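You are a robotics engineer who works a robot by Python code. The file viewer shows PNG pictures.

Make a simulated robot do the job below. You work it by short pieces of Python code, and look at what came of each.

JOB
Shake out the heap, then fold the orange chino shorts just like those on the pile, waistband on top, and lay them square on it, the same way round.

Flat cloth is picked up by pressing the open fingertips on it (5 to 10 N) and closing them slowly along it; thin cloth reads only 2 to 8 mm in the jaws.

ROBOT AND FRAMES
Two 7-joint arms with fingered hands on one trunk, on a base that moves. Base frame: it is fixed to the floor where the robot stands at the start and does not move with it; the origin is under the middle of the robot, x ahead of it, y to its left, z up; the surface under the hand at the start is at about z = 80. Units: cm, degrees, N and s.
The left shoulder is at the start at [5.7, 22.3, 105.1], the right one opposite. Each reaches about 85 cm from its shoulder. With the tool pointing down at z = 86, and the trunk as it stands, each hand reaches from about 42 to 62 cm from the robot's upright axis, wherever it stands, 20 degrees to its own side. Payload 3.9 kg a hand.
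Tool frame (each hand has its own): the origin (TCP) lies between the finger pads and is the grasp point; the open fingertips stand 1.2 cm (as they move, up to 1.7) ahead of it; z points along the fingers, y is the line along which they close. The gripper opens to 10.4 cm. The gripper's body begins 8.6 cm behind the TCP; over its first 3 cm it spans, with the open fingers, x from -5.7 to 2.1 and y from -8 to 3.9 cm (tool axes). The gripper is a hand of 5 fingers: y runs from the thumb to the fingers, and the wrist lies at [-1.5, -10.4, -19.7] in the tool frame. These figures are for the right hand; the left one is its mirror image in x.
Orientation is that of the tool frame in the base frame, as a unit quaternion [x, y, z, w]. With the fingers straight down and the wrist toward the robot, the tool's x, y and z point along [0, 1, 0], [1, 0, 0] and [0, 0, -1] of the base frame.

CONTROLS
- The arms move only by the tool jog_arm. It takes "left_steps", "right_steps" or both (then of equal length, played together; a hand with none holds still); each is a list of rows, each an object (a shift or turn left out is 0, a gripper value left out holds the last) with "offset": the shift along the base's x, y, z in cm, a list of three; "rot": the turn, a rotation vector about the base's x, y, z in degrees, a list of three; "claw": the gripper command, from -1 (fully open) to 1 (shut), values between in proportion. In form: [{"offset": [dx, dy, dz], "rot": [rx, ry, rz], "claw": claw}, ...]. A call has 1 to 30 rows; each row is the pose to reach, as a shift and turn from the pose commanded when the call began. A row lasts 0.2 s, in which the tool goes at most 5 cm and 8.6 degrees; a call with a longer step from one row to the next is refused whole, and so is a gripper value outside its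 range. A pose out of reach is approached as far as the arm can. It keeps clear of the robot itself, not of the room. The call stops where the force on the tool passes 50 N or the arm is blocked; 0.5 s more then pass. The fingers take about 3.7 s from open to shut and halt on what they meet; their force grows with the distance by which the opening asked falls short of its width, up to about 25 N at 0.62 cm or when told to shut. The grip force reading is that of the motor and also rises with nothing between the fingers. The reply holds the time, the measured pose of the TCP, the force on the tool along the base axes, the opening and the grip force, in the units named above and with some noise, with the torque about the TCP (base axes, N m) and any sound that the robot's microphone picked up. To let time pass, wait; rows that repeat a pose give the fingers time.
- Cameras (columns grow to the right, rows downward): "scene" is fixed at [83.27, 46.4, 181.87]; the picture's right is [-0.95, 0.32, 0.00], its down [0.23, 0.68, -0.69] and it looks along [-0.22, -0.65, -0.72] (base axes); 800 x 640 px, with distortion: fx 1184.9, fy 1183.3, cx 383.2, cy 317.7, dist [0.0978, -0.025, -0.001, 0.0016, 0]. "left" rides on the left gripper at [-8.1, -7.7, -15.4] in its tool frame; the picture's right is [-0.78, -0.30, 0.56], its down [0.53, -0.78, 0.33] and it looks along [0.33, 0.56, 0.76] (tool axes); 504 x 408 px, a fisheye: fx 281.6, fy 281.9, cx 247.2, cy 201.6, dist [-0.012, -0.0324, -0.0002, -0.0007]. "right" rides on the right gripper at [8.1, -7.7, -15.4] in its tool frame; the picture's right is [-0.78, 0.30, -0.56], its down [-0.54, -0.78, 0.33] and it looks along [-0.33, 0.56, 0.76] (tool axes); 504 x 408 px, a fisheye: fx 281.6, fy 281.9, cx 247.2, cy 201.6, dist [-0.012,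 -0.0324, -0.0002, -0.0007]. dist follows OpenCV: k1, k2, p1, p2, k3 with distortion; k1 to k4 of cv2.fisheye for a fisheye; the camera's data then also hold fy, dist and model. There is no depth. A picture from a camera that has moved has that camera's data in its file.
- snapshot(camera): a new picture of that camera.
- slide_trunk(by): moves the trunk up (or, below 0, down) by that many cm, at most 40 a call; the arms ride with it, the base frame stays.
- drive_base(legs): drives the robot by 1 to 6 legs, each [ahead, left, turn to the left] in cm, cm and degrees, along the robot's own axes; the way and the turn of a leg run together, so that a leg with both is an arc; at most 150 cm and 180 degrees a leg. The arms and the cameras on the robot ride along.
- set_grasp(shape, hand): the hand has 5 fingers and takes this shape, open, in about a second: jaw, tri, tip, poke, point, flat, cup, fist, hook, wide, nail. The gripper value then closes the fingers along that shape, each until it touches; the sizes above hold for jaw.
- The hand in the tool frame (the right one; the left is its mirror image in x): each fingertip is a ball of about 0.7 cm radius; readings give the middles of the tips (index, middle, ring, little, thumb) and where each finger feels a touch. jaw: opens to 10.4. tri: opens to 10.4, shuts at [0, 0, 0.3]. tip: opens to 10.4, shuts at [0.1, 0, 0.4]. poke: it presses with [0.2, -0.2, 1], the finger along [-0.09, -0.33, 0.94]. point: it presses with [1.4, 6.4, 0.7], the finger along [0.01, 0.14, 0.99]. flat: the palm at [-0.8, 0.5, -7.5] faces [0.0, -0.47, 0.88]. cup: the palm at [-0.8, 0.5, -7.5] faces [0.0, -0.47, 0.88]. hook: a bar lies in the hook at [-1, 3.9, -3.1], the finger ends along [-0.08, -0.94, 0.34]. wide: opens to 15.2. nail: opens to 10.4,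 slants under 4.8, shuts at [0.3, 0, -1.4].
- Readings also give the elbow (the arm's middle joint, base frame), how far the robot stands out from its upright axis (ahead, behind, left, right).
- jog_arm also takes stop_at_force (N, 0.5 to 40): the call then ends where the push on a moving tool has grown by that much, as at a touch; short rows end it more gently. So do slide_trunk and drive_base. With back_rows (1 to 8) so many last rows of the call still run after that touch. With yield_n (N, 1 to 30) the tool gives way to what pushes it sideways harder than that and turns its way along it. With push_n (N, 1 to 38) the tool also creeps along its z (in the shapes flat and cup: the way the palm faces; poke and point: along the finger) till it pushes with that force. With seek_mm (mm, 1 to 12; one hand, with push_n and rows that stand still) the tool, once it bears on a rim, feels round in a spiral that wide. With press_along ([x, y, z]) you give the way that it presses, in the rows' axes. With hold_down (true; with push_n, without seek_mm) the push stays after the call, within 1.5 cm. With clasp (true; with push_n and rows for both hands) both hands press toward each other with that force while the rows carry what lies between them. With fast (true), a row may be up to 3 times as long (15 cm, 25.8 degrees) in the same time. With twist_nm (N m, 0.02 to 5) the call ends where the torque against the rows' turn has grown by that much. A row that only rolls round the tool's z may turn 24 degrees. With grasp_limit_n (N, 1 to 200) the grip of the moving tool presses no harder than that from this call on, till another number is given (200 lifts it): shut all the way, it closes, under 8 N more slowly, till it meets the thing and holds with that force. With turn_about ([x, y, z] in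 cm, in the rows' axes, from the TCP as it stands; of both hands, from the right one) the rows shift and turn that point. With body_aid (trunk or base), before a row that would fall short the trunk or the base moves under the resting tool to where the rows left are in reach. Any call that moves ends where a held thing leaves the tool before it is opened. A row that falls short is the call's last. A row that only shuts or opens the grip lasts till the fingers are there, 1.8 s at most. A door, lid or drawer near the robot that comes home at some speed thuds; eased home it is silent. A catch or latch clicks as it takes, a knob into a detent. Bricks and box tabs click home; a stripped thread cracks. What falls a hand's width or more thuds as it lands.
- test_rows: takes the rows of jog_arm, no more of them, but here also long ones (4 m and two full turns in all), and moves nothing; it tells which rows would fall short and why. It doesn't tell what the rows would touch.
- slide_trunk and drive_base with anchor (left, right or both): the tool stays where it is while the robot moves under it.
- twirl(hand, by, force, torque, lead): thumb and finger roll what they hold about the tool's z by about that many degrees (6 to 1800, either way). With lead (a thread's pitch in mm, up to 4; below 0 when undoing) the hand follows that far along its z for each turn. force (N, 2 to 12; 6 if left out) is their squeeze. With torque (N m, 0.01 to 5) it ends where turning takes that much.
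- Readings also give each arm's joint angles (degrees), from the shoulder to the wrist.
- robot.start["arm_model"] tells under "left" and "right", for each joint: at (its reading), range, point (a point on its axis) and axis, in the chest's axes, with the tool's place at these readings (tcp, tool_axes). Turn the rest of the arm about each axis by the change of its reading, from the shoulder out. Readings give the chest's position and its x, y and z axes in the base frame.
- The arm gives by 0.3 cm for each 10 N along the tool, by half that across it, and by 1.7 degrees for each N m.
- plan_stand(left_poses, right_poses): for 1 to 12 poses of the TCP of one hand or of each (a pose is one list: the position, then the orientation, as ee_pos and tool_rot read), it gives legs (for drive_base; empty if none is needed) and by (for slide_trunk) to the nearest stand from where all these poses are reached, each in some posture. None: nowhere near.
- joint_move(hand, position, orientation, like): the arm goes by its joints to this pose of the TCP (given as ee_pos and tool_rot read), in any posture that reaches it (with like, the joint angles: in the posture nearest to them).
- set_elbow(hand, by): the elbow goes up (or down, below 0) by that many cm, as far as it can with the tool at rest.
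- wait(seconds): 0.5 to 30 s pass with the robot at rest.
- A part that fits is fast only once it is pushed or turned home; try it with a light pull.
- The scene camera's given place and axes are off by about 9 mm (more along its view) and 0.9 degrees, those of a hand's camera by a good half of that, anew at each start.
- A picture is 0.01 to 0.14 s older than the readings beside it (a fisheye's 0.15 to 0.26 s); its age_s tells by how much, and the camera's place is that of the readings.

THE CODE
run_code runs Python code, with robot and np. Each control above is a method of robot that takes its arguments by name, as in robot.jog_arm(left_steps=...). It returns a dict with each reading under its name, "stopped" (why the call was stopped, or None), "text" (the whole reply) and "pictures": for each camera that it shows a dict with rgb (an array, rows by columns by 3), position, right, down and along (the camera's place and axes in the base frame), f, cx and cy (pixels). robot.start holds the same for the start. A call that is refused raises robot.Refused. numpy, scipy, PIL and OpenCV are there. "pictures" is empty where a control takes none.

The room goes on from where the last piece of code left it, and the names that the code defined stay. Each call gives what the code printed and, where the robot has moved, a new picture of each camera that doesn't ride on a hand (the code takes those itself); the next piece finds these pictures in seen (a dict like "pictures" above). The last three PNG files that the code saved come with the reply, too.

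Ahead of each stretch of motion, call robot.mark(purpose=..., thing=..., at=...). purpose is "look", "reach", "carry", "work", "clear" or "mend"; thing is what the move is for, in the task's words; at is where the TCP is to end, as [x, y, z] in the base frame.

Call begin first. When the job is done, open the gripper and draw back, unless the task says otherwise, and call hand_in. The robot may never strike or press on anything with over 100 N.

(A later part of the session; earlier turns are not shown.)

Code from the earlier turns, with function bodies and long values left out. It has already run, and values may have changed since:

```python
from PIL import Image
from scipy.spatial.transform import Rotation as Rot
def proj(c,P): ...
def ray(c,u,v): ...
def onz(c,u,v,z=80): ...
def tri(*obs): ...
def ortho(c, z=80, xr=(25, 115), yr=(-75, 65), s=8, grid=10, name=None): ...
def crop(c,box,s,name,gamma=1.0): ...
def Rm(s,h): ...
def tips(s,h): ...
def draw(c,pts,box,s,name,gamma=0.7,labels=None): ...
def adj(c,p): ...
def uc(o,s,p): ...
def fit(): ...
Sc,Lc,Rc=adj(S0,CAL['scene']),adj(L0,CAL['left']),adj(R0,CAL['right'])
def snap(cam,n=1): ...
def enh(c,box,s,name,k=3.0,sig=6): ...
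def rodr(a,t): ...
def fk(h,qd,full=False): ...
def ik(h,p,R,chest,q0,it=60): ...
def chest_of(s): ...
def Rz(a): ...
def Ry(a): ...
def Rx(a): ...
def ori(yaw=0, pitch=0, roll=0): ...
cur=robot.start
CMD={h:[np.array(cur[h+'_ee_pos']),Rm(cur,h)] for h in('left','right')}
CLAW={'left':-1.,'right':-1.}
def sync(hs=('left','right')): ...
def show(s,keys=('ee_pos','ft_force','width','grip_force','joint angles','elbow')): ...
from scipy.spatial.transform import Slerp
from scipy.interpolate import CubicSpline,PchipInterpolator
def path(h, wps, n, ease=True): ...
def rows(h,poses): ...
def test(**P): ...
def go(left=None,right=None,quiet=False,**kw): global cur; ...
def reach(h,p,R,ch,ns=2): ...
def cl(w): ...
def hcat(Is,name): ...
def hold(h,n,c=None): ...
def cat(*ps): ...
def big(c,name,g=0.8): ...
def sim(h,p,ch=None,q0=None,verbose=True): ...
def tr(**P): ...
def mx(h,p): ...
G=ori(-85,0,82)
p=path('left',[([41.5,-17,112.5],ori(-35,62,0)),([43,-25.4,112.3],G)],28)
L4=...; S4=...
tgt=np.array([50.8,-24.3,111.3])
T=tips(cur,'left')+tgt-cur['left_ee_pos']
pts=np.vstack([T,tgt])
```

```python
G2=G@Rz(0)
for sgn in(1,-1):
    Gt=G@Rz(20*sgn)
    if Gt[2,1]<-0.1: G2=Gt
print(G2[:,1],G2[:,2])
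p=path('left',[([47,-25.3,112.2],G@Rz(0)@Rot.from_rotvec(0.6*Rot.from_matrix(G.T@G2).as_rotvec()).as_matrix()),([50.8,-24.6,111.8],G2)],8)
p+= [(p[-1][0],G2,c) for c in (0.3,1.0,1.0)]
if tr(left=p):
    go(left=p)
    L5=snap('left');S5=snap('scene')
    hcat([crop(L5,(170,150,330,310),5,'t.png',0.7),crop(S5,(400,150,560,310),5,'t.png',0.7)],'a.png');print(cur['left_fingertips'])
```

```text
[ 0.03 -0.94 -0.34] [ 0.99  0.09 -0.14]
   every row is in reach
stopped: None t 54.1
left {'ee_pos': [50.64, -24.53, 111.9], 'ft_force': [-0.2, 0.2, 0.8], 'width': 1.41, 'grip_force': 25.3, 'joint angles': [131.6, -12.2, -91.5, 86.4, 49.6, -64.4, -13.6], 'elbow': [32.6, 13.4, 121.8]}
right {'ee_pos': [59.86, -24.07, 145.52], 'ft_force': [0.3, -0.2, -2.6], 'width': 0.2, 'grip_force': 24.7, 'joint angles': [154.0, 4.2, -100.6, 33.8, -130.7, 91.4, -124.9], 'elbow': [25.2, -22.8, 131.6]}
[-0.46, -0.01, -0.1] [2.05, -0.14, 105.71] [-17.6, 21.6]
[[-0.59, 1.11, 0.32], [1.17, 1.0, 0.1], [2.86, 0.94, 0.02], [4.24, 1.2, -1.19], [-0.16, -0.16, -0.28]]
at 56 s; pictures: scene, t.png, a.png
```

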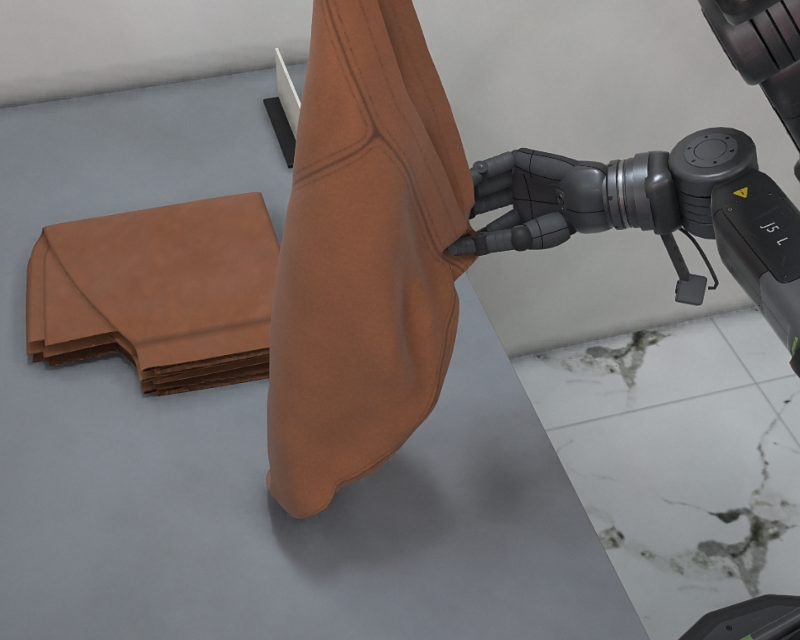

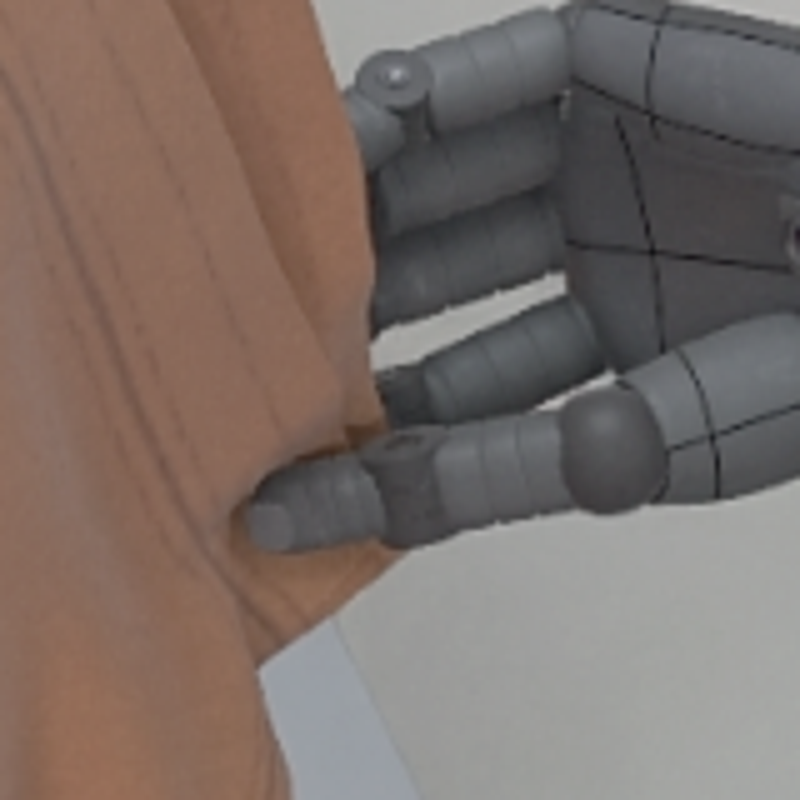

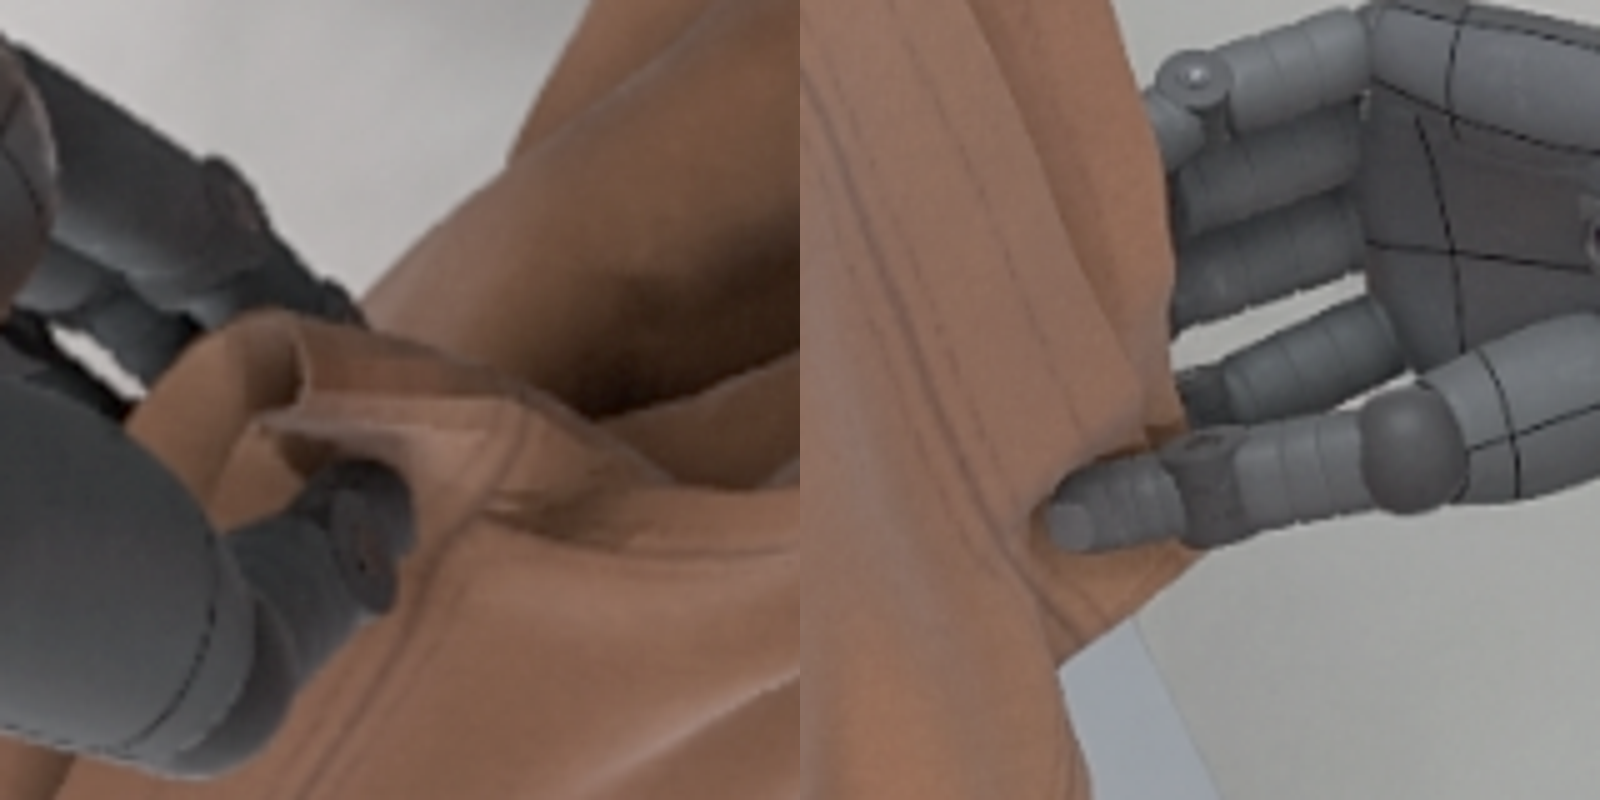

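```python
def stand(): return np.array(cur['robot x, y, heading'],float)
def emu(b):
    # maps a world pose, for the robot at stand b, to the like pose at the present stand
    s=stand();Rr=Rz(s[2]-b[2])
    return lambda p,R:(np.array([s[0],s[1],0])+Rr@(np.array(p,float)-[b[0],b[1],0]),Rr@R)
def seq(h,segs,n=6):
    out=[];save=[CMD[h][0].copy(),CMD[h][1].copy()]
    out=path(h,segs,30,ease=False);return out
for b in([11,-10,12],[11,-18,12],[12,-22,15],[11,-16,5]):
    e=emu(b);print('stand',b)
    Lw=[([49.5,-25,136],ori(-90,15,40)),([49.5,-41,133],ori(-90,15,40)),([49.5,-16,107],ori(-90,30,30)),([49.5,10,83],ori(-90,35,20))]
    Rw=[([84,-25,138],ori(-15,50,0)),([84,-41,135],ori(-15,50,0)),([84,-16,109],ori(0,45,0)),([84,12,83],ori(20,40,0))]
    for k in(2,3,4):
        pl=path('left',[e(*w) for w in Lw[:k]],30,False);pr=path('right',[e(*w) for w in Rw[:k]],30,False)
        sim('left',pl);sim('right',pr)
    tr(left=pl);tr(right=pr)
```

```text
stand [11, -10, 12]
   left [166. -20. -90.  51. 136. -40. -23.] err 2.9 elbow [ 18.   9. 133.] wrist [ 22. -19. 143.]
   right [ 148.   49. -101.   71. -131.   62. -132.] err 0.0 elbow [ 21. -46. 122.] wrist [ 44. -37. 140.]
   left [ 163.   15. -128.  125.  121.   19.   -8.] err 2.9 elbow [ 21.  29. 133.] wrist [ 31.   5. 117.]
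   right [ 124.   40. -105.   99. -153.   68.  -92.] err 0.0 elbow [ 30. -42. 116.] wrist [ 48. -18. 116.]
   left [ 122.   58. -144.  114.   22.   37.   32.] err 2.9 elbow [ 24.  49. 111.] wrist [40. 32. 93.]
   right [ 108.   -8. -140.   60. -161.   45.  -51.] err 0.0 elbow [ 38. -17. 108.] wrist [55.  2. 91.]
   left hand would fall short: row 1, 2, 3, 4, 5, 6, 7, 8, 9, 10, 11, 12, 13, 14, 15, 16, 17 (row 1: the arm would meet the other arm; short by 0.4 cm and 0.0 degrees; another posture of the arm reaches the last pose; with body_aid the robot looks for a place from which the rows are in reach)
   right hand would fall short: row 17, 18, 19, 20, 21, 22, 23, 24, 25, 26, 27, 28, 29, 30 (row 17: the arm would meet the other arm; short by 4.3 cm and 1.0 degrees; another posture of the arm reaches the last pose; with body_aid the robot looks for a place from which the rows are in reach)
stand [11, -18, 12]
   left [147. -18. -58.  55.  95. -65. -16.] err 0.0 elbow [ 26.  11. 129.] wrist [ 24. -14. 146.]
   right [ 147.   41. -101.   72. -134.   67. -124.] err 0.0 elbow [ 24. -42. 124.] wrist [ 46. -29. 140.]
   left [103.  40. -67. 128.  85. -38.  -4.] err 0.0 elbow [ 32.  42. 107.] wrist [ 33.  13. 117.]
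   right [ 124.   27. -105.   91. -152.   72.  -89.] err 0.0 elbow [ 33. -36. 117.] wrist [ 50. -10. 116.]
   left [  49.   70.  -51.  104.  147.  -56. -103.] err 0.0 elbow [15. 53. 96.] wrist [42. 39. 93.]
   right [  94.  -19. -122.   31. -161.   38.  -74.] err 0.0 elbow [ 36. -10. 101.] wrist [57. 10. 91.]
   left hand would fall short: row 4, 5, 6, 7, 8, 9, 10, 11, 12, 13, 14, 15, 16, 17 (row 4: the arm would meet the other arm; short by 0.8 cm and 1.0 degrees; another posture of the arm reaches the last pose; with body_aid the robot looks for a place from which the rows are in reach)
   right hand would fall short: row 17, 18, 19, 20, 21, 22, 23, 24, 25, 26, 27, 28, 29, 30 (row 17: the arm would meet the other arm; short by 2.9 cm and 1.0 degrees; another posture of the arm reaches the last pose; with body_aid the robot looks for a place from which the rows are in reach)
stand [12, -22, 15]
   left [147. -13. -58.  64.  98. -64. -15.] err 0.0 elbow [ 27.  14. 129.] wrist [ 23. -11. 146.]
   right [ 149.   41. -102.   76. -135.   73. -121.] err 0.0 elbow [ 23. -43. 124.] wrist [ 44. -27. 140.]
   left [100.  44. -64. 128.  96. -38. -16.] err 0.0 elbow [ 31.  44. 106.] wrist [ 34.  16. 117.]
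   right [ 125.   25. -107.   91. -150.   76.  -86.] err 0.0 elbow [ 34. -35. 118.] wrist [ 50.  -9. 116.]
   left [  49.   67.  -48.   98.  146.  -64. -103.] err 0.0 elbow [16. 52. 95.] wrist [44. 41. 93.]
   right [  91.  -20. -114.   26. -161.   39.  -79.] err 0.6 elbow [ 36.  -9. 100.] wrist [57. 10. 92.]
   left hand would fall short: row 5, 6, 7, 8, 9, 10, 11, 12, 13, 14, 15, 16 (row 5: the arm would meet the other arm; short by 3.2 cm and 6.0 degrees; another posture of the arm reaches the last pose; with body_aid the robot looks for a place from which the rows are in reach)
   right hand would fall short: row 17, 18, 19, 20, 21, 22, 23, 24, 25, 26, 27, 28, 29, 30 (row 17: the arm would meet the other arm; short by 3.2 cm and 1.0 degrees; another posture of the arm reaches the last pose; with body_aid the robot looks for a place from which the rows are in reach)
stand [11, -16, 5]
   left [147. -16. -60.  56.  92. -67. -12.] err 0.0 elbow [ 26.  12. 129.] wrist [ 25. -13. 146.]
   right [ 143.   34.  -99.   65. -131.   62. -125.] err 0.0 elbow [ 27. -39. 124.] wrist [ 49. -25. 140.]
   left [105.  45. -68. 133.  78. -39.   7.] err 0.0 elbow [ 30.  44. 108.] wrist [ 31.  15. 117.]
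   right [ 121.   21. -103.   86. -152.   67.  -90.] err 0.0 elbow [ 35. -32. 116.] wrist [ 51.  -6. 116.]
   left [  49.   83.  -59.  112.  160.  -48. -114.] err 0.0 elbow [ 10.  55. 101.] wrist [37. 42. 93.]
   right [  95.  -20. -121.   35. -161.   34.  -75.] err 5.3 elbow [35. -9. 99.] wrist [55. 12. 91.]
   left hand would fall short: row 5, 6, 7, 8, 9, 10, 11, 12, 13, 14, 15, 16 (row 5: the arm would meet the other arm; short by 3.1 cm and 6.0 degrees; another posture of the arm reaches the last pose; with body_aid the robot looks for a place from which the rows are in reach)
   right hand would fall short: row 18, 19, 20, 21, 22, 23, 24, 25, 26, 27, 28, 29, 30 (row 18: the arm would meet the other arm; short by 3.2 cm and 1.0 degrees; the last pose is in reach with the trunk moved by -10.0 cm; with body_aid the robot looks for a place from which the rows are in reach)
at 57 s; pictures: scene
```

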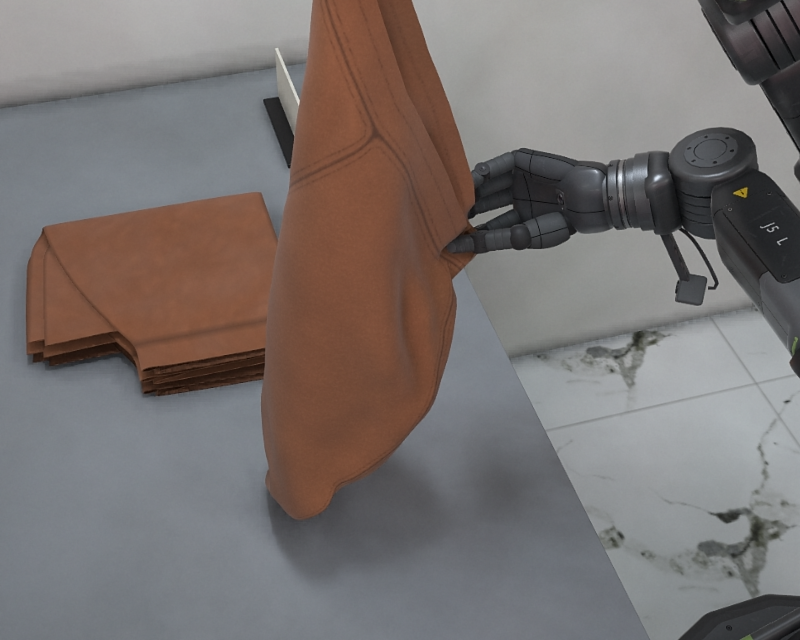

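```python
def path2(Lw,Rw,n,ease=True):
    # both hands through matching waypoints with one timing
    out={};ts=None;d=np.zeros(len(Lw or Rw))
    W={h:[(CMD[h][0],CMD[h][1],CLAW[h])]+[(np.array(w[0],float),w[1],w[2] if len(w)>2 else None) for w in ws] for h,ws in(('left',Lw),('right',Rw)) if ws}
    for h,w in W.items():
        d=np.maximum(d,[max(np.linalg.norm(w[i+1][0]-w[i][0])/5,np.degrees(Rot.from_matrix(w[i+1][1]@w[i][1].T).magnitude())/8.6,1e-3) for i in range(len(w)-1)])
    t=np.concatenate([[0],np.cumsum(d)]);u=np.arange(1,n+1)/n
    if ease: u=u-(0.35 if ease is True else ease)*np.sin(2*np.pi*u)/(2*np.pi)
    u=np.clip(u*t[-1],0,t[-1])
    for h,w in W.items():
        C=[w[0][2]]
        for x in w[1:]: C.append(C[-1] if x[2] is None else x[2])
        pp=PchipInterpolator(t,np.array([x[0] for x in w]))(u);rr=Slerp(t,Rot.from_matrix(np.array([x[1] for x in w])))(u).as_matrix();cc=np.interp(u,t,C)
        out[h]=[(pp[i],rr[i],cc[i]) for i in range(n)]
    return out
def gap(P): return np.array([np.linalg.norm(a[0]-b[0]) for a,b in zip(P['left'],P['right'])])
def trl(P):
    r=robot.test_rows(**{h+'_steps':rows(h,p) for h,p in P.items()})
    import re
    t=[re.sub(r'; with body_aid.*','',l) for l in r['text'].split('\n') if 'fingertips' not in l];print('  ',' | '.join(t)[:600]);return 'every row is in reach' in r['text']
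for b1,b2 in(([11,-33,8],[11,-13,12]),([12,-36,10],[12,-14,15]),([14,-33,5],[11,-10,10])):
    e=emu(b1);e2=emu(b2);print(b1,b2)
    Lw=[e([50,-36,136],ori(-85,15,40)),e([50,-42,133],ori(-85,15,40)),e([50,-18,109],ori(-85,25,30)),e2([50,-18,109],ori(-85,25,30)),e2([50,9,84],ori(-85,35,20))]
    Rw=[e([84,-36,139],ori(0,55,0)),e([84,-42,136],ori(0,55,0)),e([84,-18,112],ori(10,45,0)),e2([84,-18,112],ori(10,45,0)),e2([84,12,83],ori(25,35,0))]
    P=path2(Lw,Rw,30,False);trl(P);print(gap(P).round(0))
    for k in (1,2,3,4,5):
        P=path2(Lw[:k],Rw[:k],20,False);sim('left',P['left']);sim('right',P['right'])
```

```text
[11, -33, 8] [11, -13, 12]
   left hand would fall short: row 2, 3 (row 2: the arm would meet the other arm; short by 1.9 cm and 2.0 degrees; another posture of the arm reaches the last pose | right hand would fall short: row 2, 3 (row 2: the arm would meet the other arm; short by 1.0 cm and 1.0 degrees; another posture of the arm reaches the last pose
[31. 29. 29. 30. 32. 33. 34. 34. 34. 34. 34. 34. 34. 34. 34. 34. 34. 34. 34. 34. 34. 34. 34. 34. 34. 34. 34. 34. 34. 34.]
   left [141.  12. -53.  79.  98. -78. -13.] err 0.0 elbow [ 29.  28. 127.] wrist [ 27.   6. 149.]
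   right [ 142.   16.  -95.   55. -131.   57. -122.] err 0.0 elbow [ 30. -29. 127.] wrist [ 49. -12. 142.]
   left [142.   7. -59.  81.  96. -71.  -7.] err 0.0 elbow [ 29.  25. 128.] wrist [ 26.   0. 146.]
   right [ 142.   27.  -97.   68. -133.   56. -119.] err 0.0 elbow [ 28. -36. 125.] wrist [ 48. -18. 139.]
   left [ 97.  63. -52. 128. 110. -50. -26.] err 0.0 elbow [ 22.  51. 106.] wrist [ 33.  27. 121.]
   right [ 122.    5. -101.   68. -146.   59.  -96.] err 0.0 elbow [ 36. -23. 117.] wrist [ 53.   2. 119.]
   left [110.  22. -68. 123.  71. -50.  15.] err 0.0 elbow [ 36.  33. 112.] wrist [ 30.   5. 121.]
   right [ 128.   43. -105.   97. -148.   55.  -99.] err 0.0 elbow [ 28. -43. 116.] wrist [ 48. -21. 119.]
   left [ 54.  69. -59. 115. 142. -39. -94.] err 0.0 elbow [16. 52. 96.] wrist [39. 33. 94.]
   right [ 100.   -5. -120.   52. -160.   37.  -76.] err 0.0 elbow [ 38. -18. 104.] wrist [57.  3. 93.]
[12, -36, 10] [12, -14, 15]
   left hand would fall short: row 3 (row 3: the arm would meet the other arm; short by 4.2 cm and 6.0 degrees; another posture of the arm reaches the last pose | right hand would fall short: row 2, 3 (row 2: the arm would meet the other arm; short by 1.0 cm and 1.0 degrees; another posture of the arm reaches the last pose
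[31. 29. 29. 30. 32. 33. 34. 34. 34. 34. 34. 34. 34. 34. 34. 34. 34. 34. 34. 34. 34. 34. 34. 34. 34. 34. 34. 34. 34. 34.]
   left [141.  15. -52.  81. 101. -78. -15.] err 0.0 elbow [ 29.  29. 127.] wrist [ 27.   9. 149.]
   right [ 143.   15.  -96.   57. -132.   61. -120.] err 0.0 elbow [ 29. -29. 127.] wrist [ 48. -10. 142.]
   left [142.  11. -58.  84.  99. -71.  -8.] err 0.0 elbow [ 29.  27. 128.] wrist [ 26.   3. 146.]
   right [ 143.   27.  -98.   71. -134.   60. -116.] err 0.0 elbow [ 28. -35. 126.] wrist [ 47. -16. 139.]
   left [ 95.  66. -49. 126. 116. -52. -34.] err 0.0 elbow [ 21.  52. 105.] wrist [ 33.  29. 121.]
   right [ 123.    3. -102.   67. -146.   62.  -94.] err 0.0 elbow [ 36. -22. 118.] wrist [ 52.   4. 119.]
   left [111.  22. -68. 123.  73. -48.  14.] err 0.0 elbow [ 36.  33. 112.] wrist [ 30.   4. 121.]
   right [ 130.   47. -106.  102. -148.   58.  -98.] err 0.0 elbow [ 27. -45. 117.] wrist [ 47. -22. 119.]
   left [ 55.  66. -59. 114. 140. -42. -93.] err 0.0 elbow [17. 52. 96.] wrist [40. 32. 94.]
   right [ 102.   -2. -123.   57. -160.   41.  -71.] err 0.0 elbow [ 39. -20. 106.] wrist [57.  1. 93.]
[14, -33, 5] [11, -10, 10]
   left hand would fall short: row 3 (row 3: the arm would meet the other arm; short by 5.2 cm and 7.0 degrees; another posture of the arm reaches the last pose | right hand would fall short: row 2, 3 (row 2: the arm would meet the other arm; short by 0.8 cm and 1.0 degrees; another posture of the arm reaches the last pose
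[31. 29. 29. 30. 32. 33. 34. 34. 34. 34. 34. 34. 34. 34. 34. 34. 34. 34. 34. 34. 34. 34. 34. 34. 34. 34. 34. 34. 34. 34.]
   left [143.  15. -52.  85.  98. -81.  -7.] err 0.0 elbow [ 28.  30. 128.] wrist [ 24.   8. 149.]
   right [ 143.   15.  -94.   60. -131.   60. -120.] err 0.0 elbow [ 29. -29. 127.] wrist [ 47.  -9. 142.]
   left [144.  10. -59.  87.  96. -74.  -1.] err 0.0 elbow [ 28.  27. 129.] wrist [ 23.   2. 146.]
   right [ 143.   26.  -96.   73. -133.   59. -117.] err 0.0 elbow [ 28. -35. 126.] wrist [ 46. -15. 139.]
   left [ 97.  72. -48. 135. 113. -50. -23.] err 0.0 elbow [ 18.  53. 106.] wrist [ 28.  29. 121.]
   right [ 123.    3. -100.   72. -146.   62.  -94.] err 0.0 elbow [ 36. -22. 118.] wrist [ 49.   5. 119.]
   left [111.  19. -68. 122.  67. -53.  20.] err 0.0 elbow [ 37.  31. 112.] wrist [ 29.   3. 121.]
   right [ 128.   45. -105.   97. -147.   51. -100.] err 0.0 elbow [ 28. -44. 116.] wrist [ 49. -22. 119.]
   left [ 57.  70. -63. 120. 140. -32. -92.] err 0.0 elbow [16. 53. 97.] wrist [38. 32. 94.]
   right [ 103.   -4. -126.   56. -161.   36.  -69.] err 0.2 elbow [ 38. -18. 106.] wrist [56.  2. 93.]
at 57 s; pictures: scene
```

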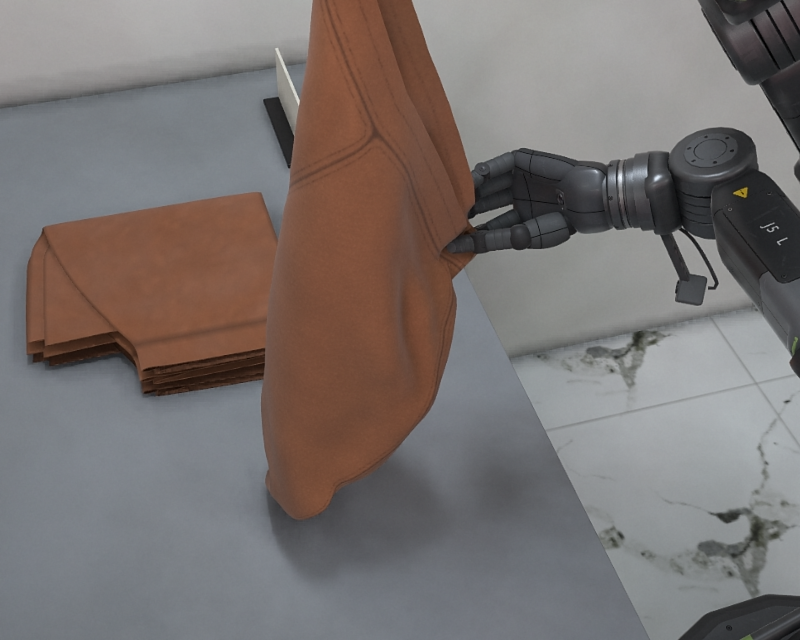

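```python
Lw=[([48,-7,117],ori(-88,10,62)),([41,-3,136],ori(-90,15,42))]
Rw=[([63,-18,142],ori(-25,50,5)),([72.5,-15,139],ori(-8,55,0))]
P=path2(Lw,Rw,20);print(gap(P).round(1))
if trl(P) and gap(P).max()<35.2:
    robot.mark(purpose='work',thing='heap: spread the waistband between both hands and shake it out',at=[41,-3,136])
    go(**P)
    L5=snap('left');R5=snap('right');big(L5,'l.png');big(R5,'r.png')
```

```text
[35.1 34.8 34.5 34.1 33.7 33.2 32.7 32.2 31.7 31.2 30.5 30.  29.6 29.5 29.7 30.2 31.  31.8 32.8 33.8]
   every row is in reach
stopped: None t 61.9
left {'ee_pos': [40.91, -2.84, 136.1], 'ft_force': [2.5, -1.5, -1.2], 'width': 0.0, 'grip_force': 25.2, 'joint angles': [142.5, 21.4, -59.0, 81.8, 102.3, -75.6, -17.5], 'elbow': [27.8, 32.7, 127.1]}
right {'ee_pos': [72.26, -14.85, 138.62], 'ft_force': [-2.7, 1.3, -0.9], 'width': 0.19, 'grip_force': 24.5, 'joint angles': [141.1, 16.8, -94.4, 53.9, -130.9, 55.9, -124.1], 'elbow': [29.7, -29.9, 126.2]}
[-0.46, -0.01, -0.1] [2.03, -0.02, 105.76] [-17.6, 21.6]
at 63 s; pictures: scene, l.png, r.png
```

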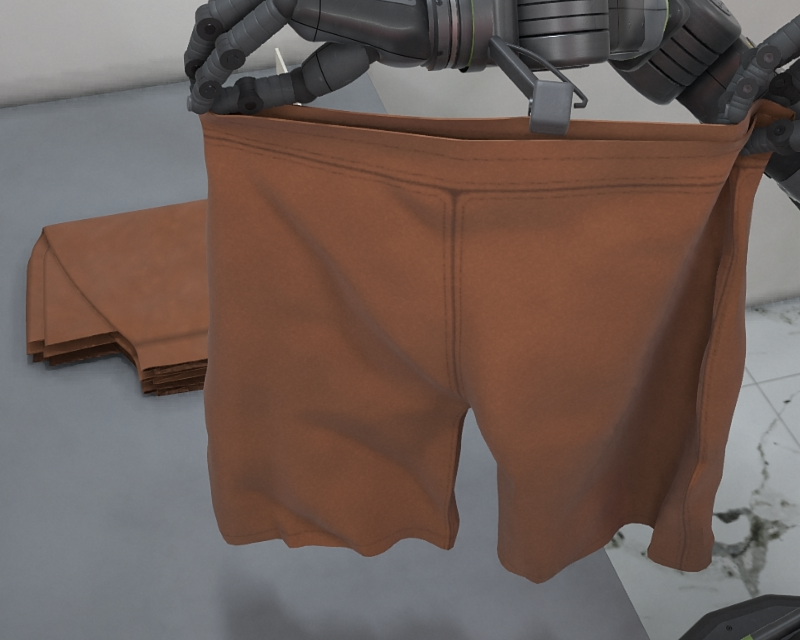

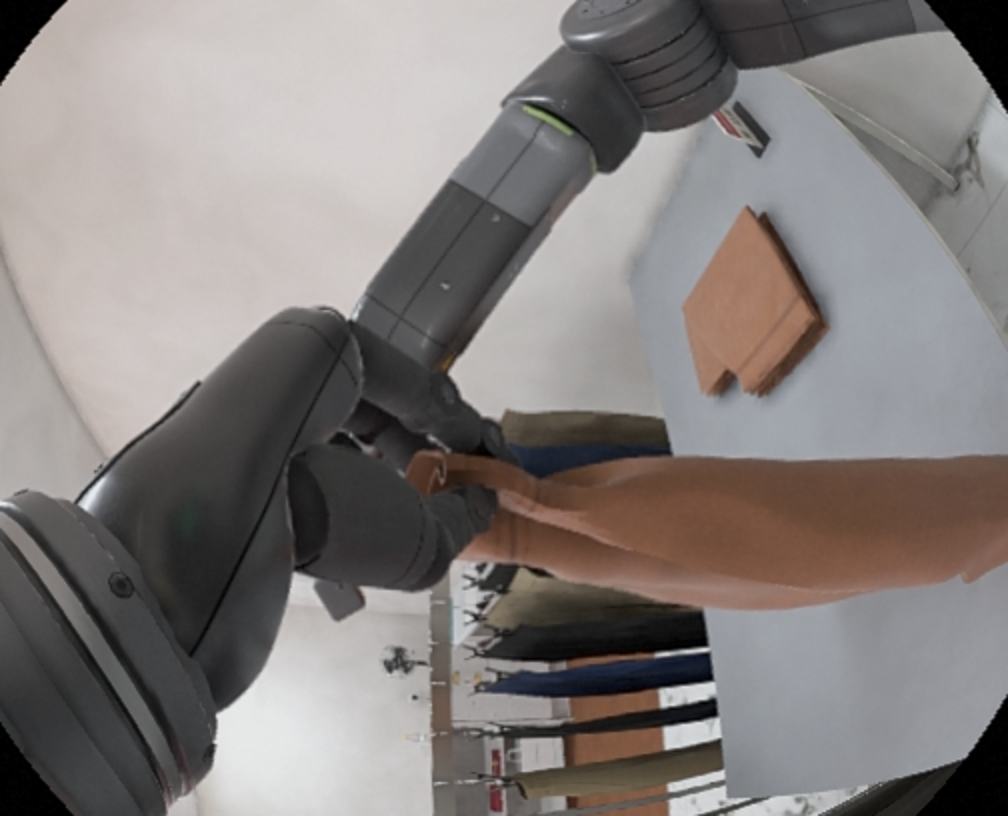

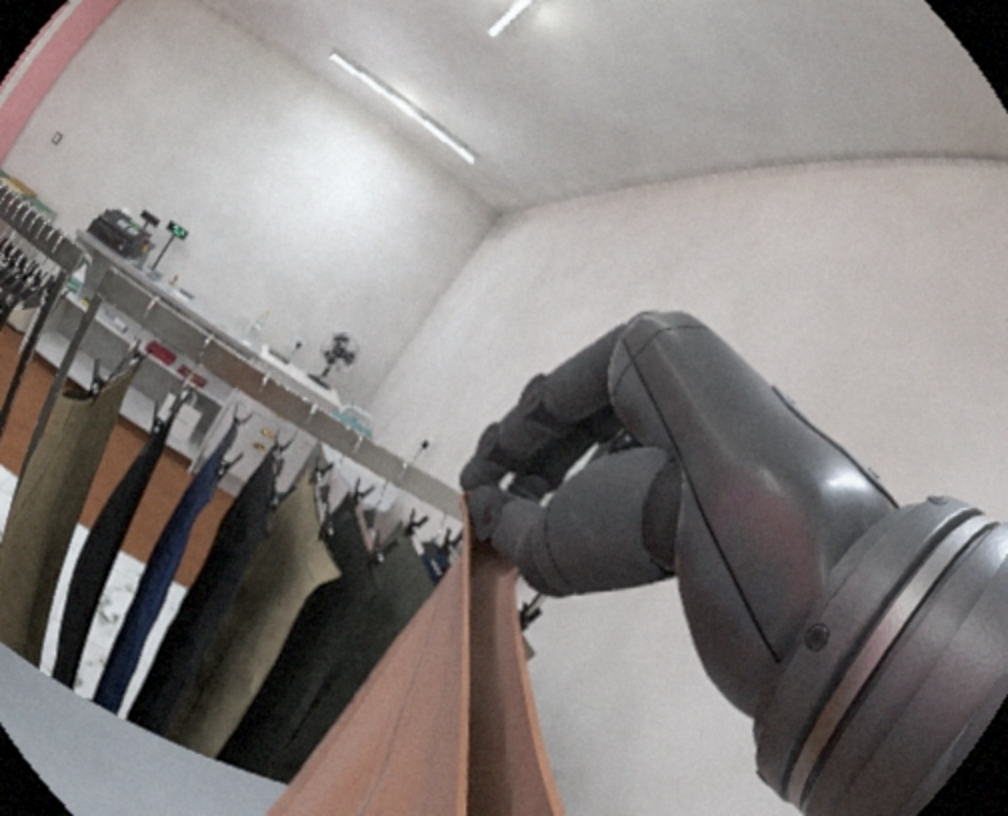

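```python
a=CMD['right'][0]-CMD['left'][0];a[2]=0;a/=np.linalg.norm(a);nrm=np.array([-a[1],a[0],0]);up=np.array([0,0,1.])
offs=[(0,0),(4,2),(4,2),(-4,-3),(-4,-3),(4,2),(4,2),(-4,-3),(-4,-3),(3,2),(3,2),(-1.5,-1),(0,0),(0,0)]
P={h:[(CMD[h][0]+nrm*s+up*z+(a*0.4 if h=='left' else -a*0.2),CMD[h][1],1.0) for s,z in offs] for h in('left','right')}
if trl(P):
    robot.mark(purpose='work',thing='heap: shake out the shorts',at=[float(x) for x in P['left'][-1][0]])
    go(**P,fast=True)
    S5=snap('scene');Image.fromarray(S5['rgb']).save('a.png')
```

```text
every row is in reach
stopped: None t 71.0
left {'ee_pos': [41.25, -3.12, 136.08], 'ft_force': [0.9, -1.0, -1.4], 'width': 0.0, 'grip_force': 24.9, 'joint angles': [142.5, 21.1, -59.3, 81.0, 102.3, -75.3, -18.1], 'elbow': [27.9, 32.5, 127.1]}
right {'ee_pos': [72.08, -14.98, 138.57], 'ft_force': [-1.1, 0.6, -0.4], 'width': 0.2, 'grip_force': 25.2, 'joint angles': [141.5, 17.0, -95.0, 54.5, -130.6, 56.1, -123.6], 'elbow': [29.6, -30.0, 126.3]}
[-0.46, 0.0, -0.1] [2.03, -0.1, 105.72] [-17.6, 21.6]
at 72 s; pictures: scene, a.png
```

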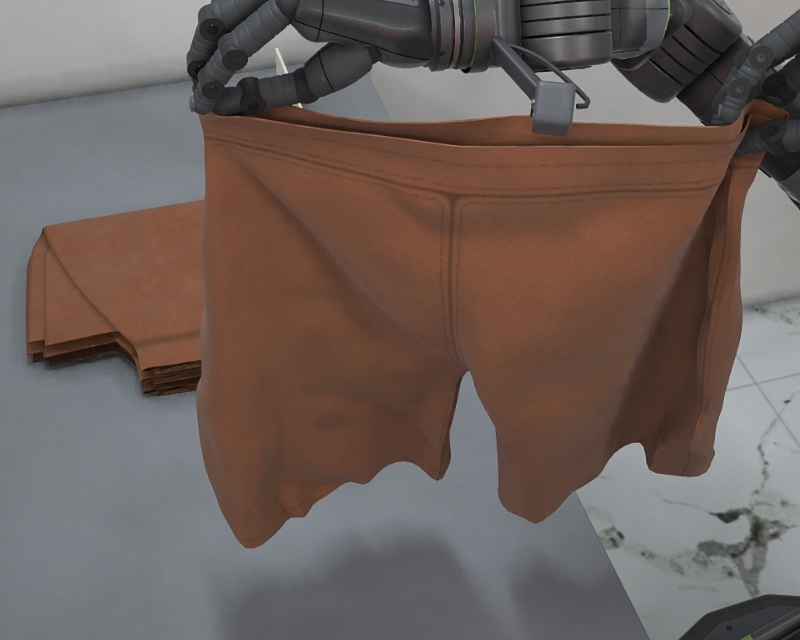

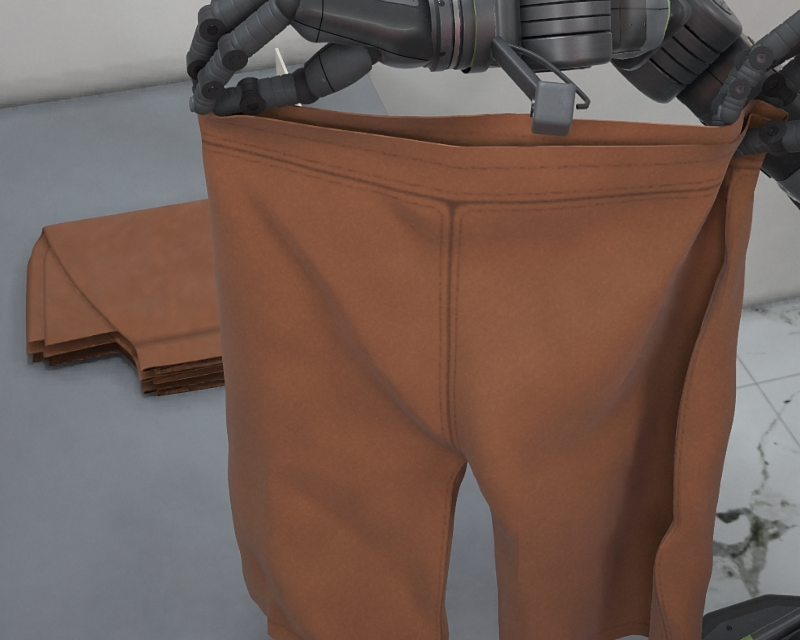

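```python
def onplane(c,u,v,p0,n):
    w=ray(c,u,v);return c['position']+w*((p0-c['position'])@n)/(w@n)
p0=np.array([40.91,-2.84,136.1])
for px in((545,582),(500,562),(370,556),(230,545),(450,549),(710,570),(467,408),(456,140),(203,114)):
    P_=onplane(Sc,*px,p0,nrm);print(px,round((P_-p0)@a,1),P_[2].round(1))
robot.mark(purpose='carry',thing='shorts, to lay them flat on the table',at=[52.7,-30.3,136])
cur=robot.drive_base(legs=[[9.2,-33.7,8]]);sync();show(cur)
L5=snap('left');big(L5,'l.png')
```

```text
(545, 582) 7.3 84.8
(500, 562) 11.7 87.9
(370, 556) 23.7 88.2
(230, 545) 36.6 89.4
(450, 549) 16.4 89.7
(710, 570) -7.4 87.8
(467, 408) 16.1 109.7
(456, 140) 18.3 136.1
(203, 114) 34.3 137.6
stopped: None t 75.2
left {'ee_pos': [52.8, -29.84, 136.05], 'ft_force': [1.3, -0.8, -1.3], 'width': 0.0, 'grip_force': 25.6, 'joint angles': [142.5, 21.1, -59.3, 81.0, 102.3, -75.3, -18.1], 'elbow': [34.8, 3.6, 127.1]}
right {'ee_pos': [84.98, -37.49, 138.51], 'ft_force': [-0.8, 0.7, -0.7], 'width': 0.2, 'grip_force': 25.0, 'joint angles': [141.5, 17.0, -95.0, 54.5, -130.6, 56.0, -123.6], 'elbow': [44.8, -58.0, 126.3]}
[11.59, -32.23, 7.7] [13.53, -32.06, 105.71] [-17.5, 21.6]
at 76 s; pictures: scene, l.png
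```

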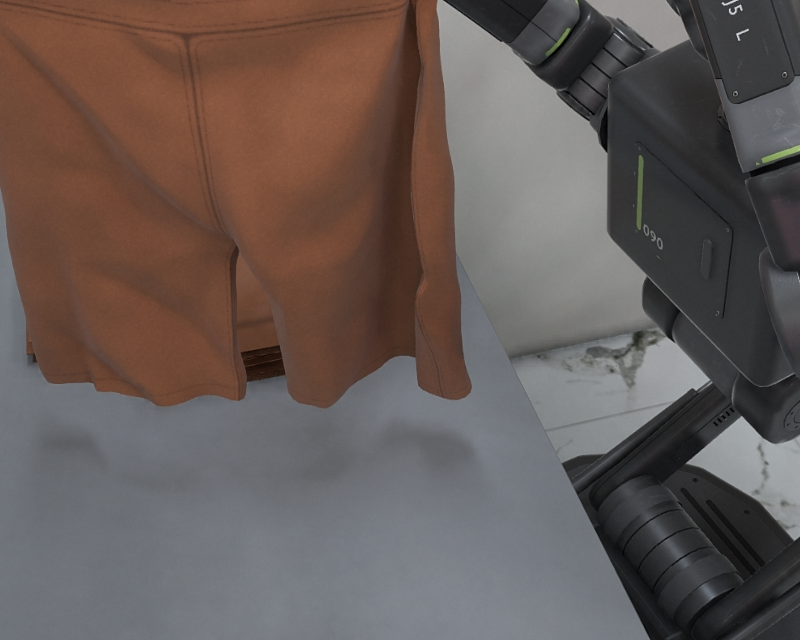

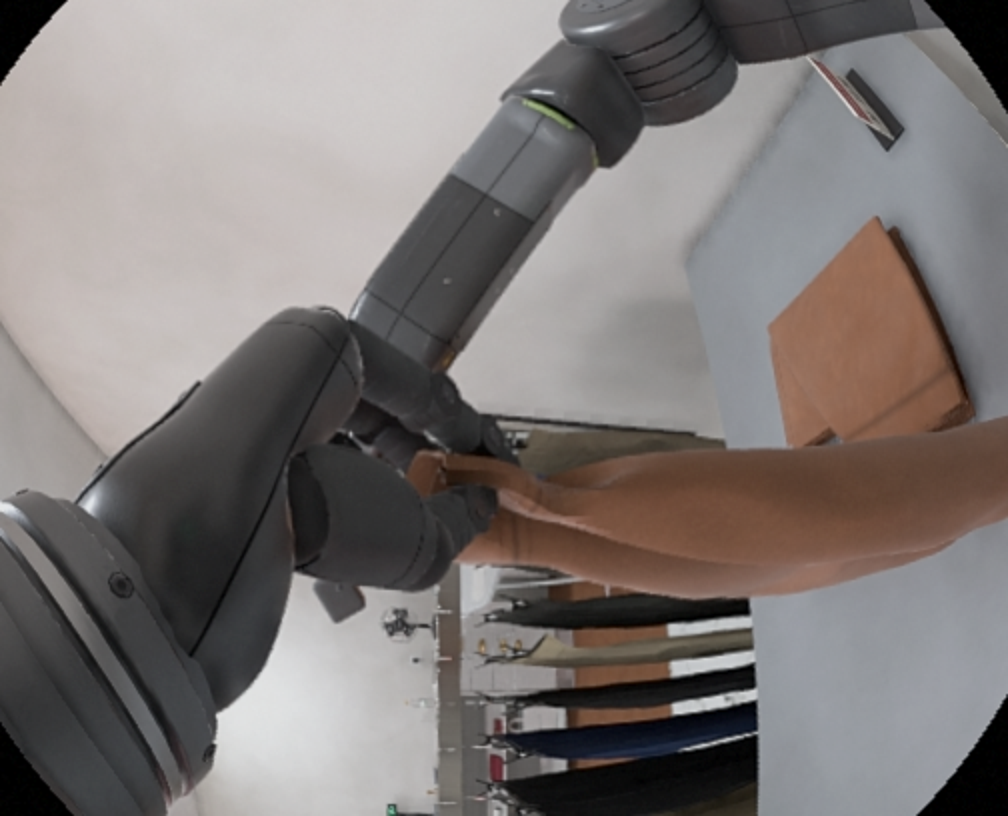

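```python
Lw=[([51,-41,131.8],ori(-85,15,40)),([51,-36,125.5],ori(-85,17,38)),([51,-16,107.5],ori(-85,25,30))]
Rw=[([84.3,-41.5,134.3],ori(0,55,0)),([84.3,-36,128],ori(2,53,0)),([84.3,-15.5,109.5],ori(10,45,0))]
P1=path2(Lw[:1],Rw[:1],9,0.9)
sv={h:list(CMD[h]) for h in CMD}
for h in P1: CMD[h]=[P1[h][-1][0],P1[h][-1][1]]
P2=path2(Lw[1:],Rw[1:],11,0.3)
CMD.update(sv)
P={h:P1[h]+P2[h] for h in P1};print(gap(P).round(1),mx('left',P['left']),mx('right',P['right']))
if trl(P):
    robot.mark(purpose='carry',thing='shorts, to lay them flat on the table',at=[51,-16,107.5])
    go(**P)
    L5=snap('left');big(L5,'l.png')
```

```text
[33.2 33.1 33.1 33.1 33.1 33.2 33.3 33.4 33.4 33.4 33.4 33.4 33.4 33.4 33.4 33.4 33.4 33.4 33.4 33.4] (np.float64(4.107715201884156), np.float64(1.735873236606525)) (np.float64(4.233407711084161), np.float64(1.7358732366065208))
   every row is in reach
stopped: None t 84.9
left {'ee_pos': [51.02, -15.88, 107.51], 'ft_force': [0.3, -0.3, -0.5], 'width': 0.0, 'grip_force': 25.2, 'joint angles': [96.6, 66.7, -55.2, 127.3, 112.9, -47.8, -32.3], 'elbow': [24.6, 21.7, 105.6]}
right {'ee_pos': [84.18, -15.29, 109.53], 'ft_force': [0.1, 0.2, -0.6], 'width': 0.2, 'grip_force': 24.8, 'joint angles': [119.1, 1.3, -100.9, 64.9, -149.2, 59.3, -94.1], 'elbow': [50.7, -48.3, 115.9]}
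[11.59, -32.23, 7.7] [13.44, -31.82, 105.81] [-17.5, 21.6]
at 85 s; pictures: scene, l.png
```

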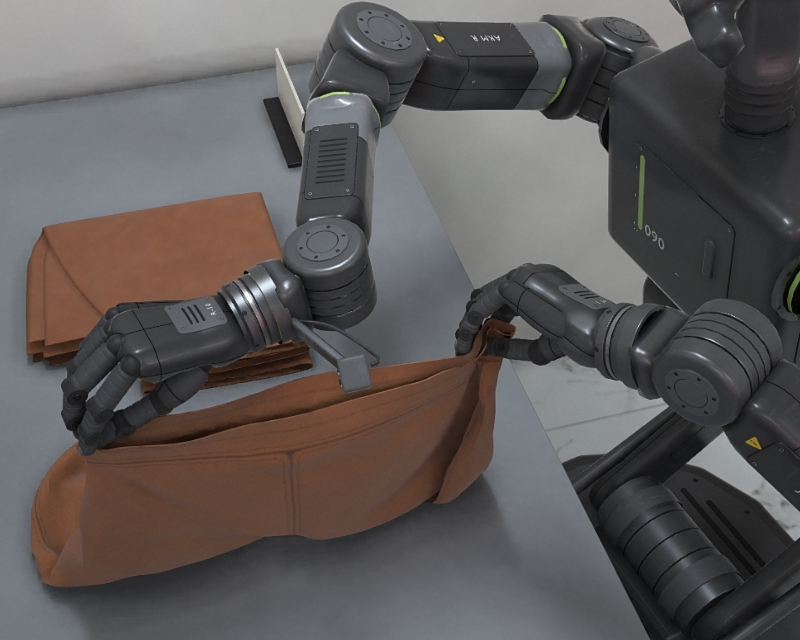

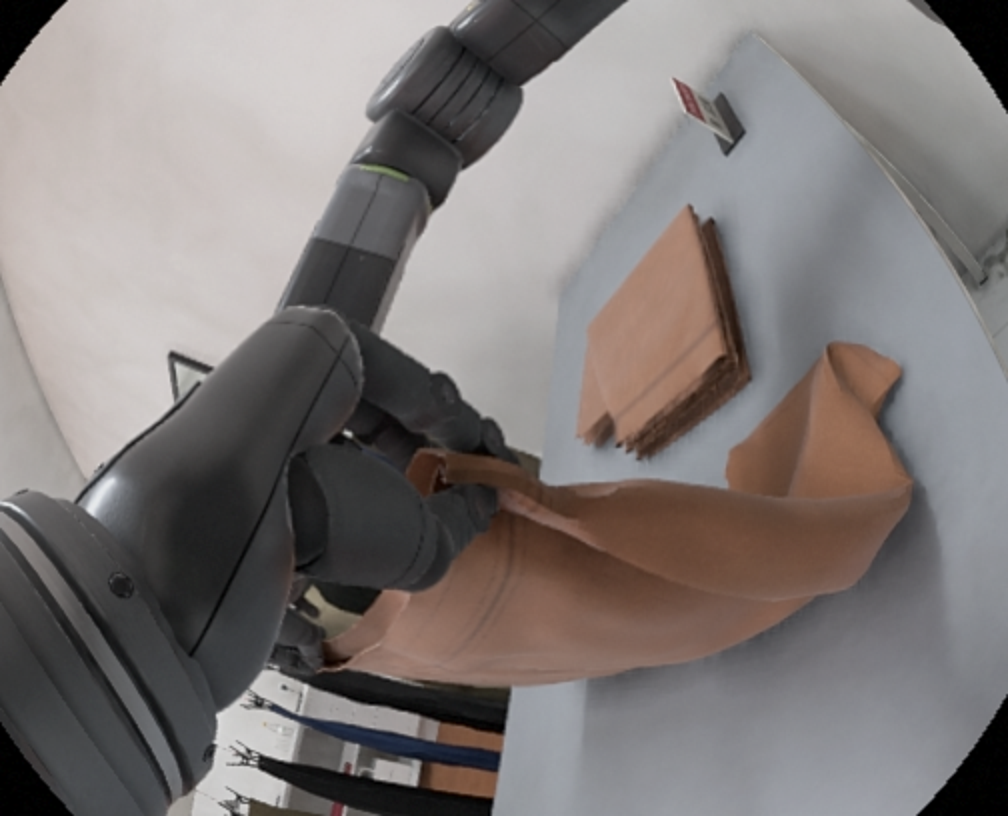

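```python
def leg_to(b):
    s=stand();th=np.radians(b[2]-s[2]);d=(Rz(-s[2])@[b[0]-s[0],b[1]-s[1],0])[:2]
    if abs(th)>1e-4:
        V=np.array([[np.sin(th),-(1-np.cos(th))],[1-np.cos(th),np.sin(th)]])/th;d=np.linalg.solve(V,d)
    return [float(d[0]),float(d[1]),float(np.degrees(th))]
print(leg_to([10,-13,12]))
cur=robot.drive_base(legs=[leg_to([10,-13,12])],anchor='both');sync();show(cur)
Lw=[([51,-2,93.5],ori(-85,30,25)),([51,9.5,84],ori(-85,33,20))]
Rw=[([84.3,-0.5,94],ori(18,40,0)),([84.3,12,83],ori(25,35,0))]
P=path2(Lw,Rw,14);print(gap(P).round(1))
if cur['stopped'] is None and trl(P):
    robot.mark(purpose='carry',thing='shorts, to lay them flat on the table',at=[51,9.5,84])
    go(**P)
L5=snap('left');big(L5,'l.png');R5=snap('right');big(R5,'r.png')
```

```text
[1.7235065442569344, 19.223041610055294, 4.3]
stopped: None t 89.9
left {'ee_pos': [51.08, -16.34, 107.48], 'ft_force': [0.2, -0.4, -0.8], 'width': 0.0, 'grip_force': 24.7, 'joint angles': [107.9, 26.7, -69.9, 121.2, 73.6, -46.4, 8.2], 'elbow': [37.2, 28.6, 110.4]}
right {'ee_pos': [84.22, -15.71, 109.52], 'ft_force': [-0.2, 0.4, -0.8], 'width': 0.2, 'grip_force': 24.8, 'joint angles': [123.1, 38.4, -104.2, 92.8, -151.7, 54.5, -96.1], 'elbow': [48.3, -47.3, 115.7]}
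[9.57, -13.36, 12.0] [11.89, -13.0, 105.88] [-17.7, 21.4]
[33.2 33.2 33.3 33.3 33.3 33.3 33.3 33.3 33.3 33.4 33.4 33.4 33.4 33.4]
   every row is in reach
stopped: None t 93.2
left {'ee_pos': [50.94, 9.66, 83.97], 'ft_force': [0.0, -0.7, -0.3], 'width': 0.0, 'grip_force': 25.0, 'joint angles': [56.5, 65.6, -57.5, 110.3, 137.0, -42.9, -89.7], 'elbow': [16.3, 40.6, 95.9]}
right {'ee_pos': [84.23, 12.11, 83.07], 'ft_force': [-0.2, -0.7, 0.0], 'width': 0.2, 'grip_force': 25.0, 'joint angles': [92.5, -5.5, -105.2, 42.7, -163.9, 33.9, -89.6], 'elbow': [50.5, -22.4, 101.0]}
[9.57, -13.36, 12.0] [11.79, -12.75, 105.94] [-17.7, 21.4]
at 94 s; pictures: scene, l.png, r.png
```

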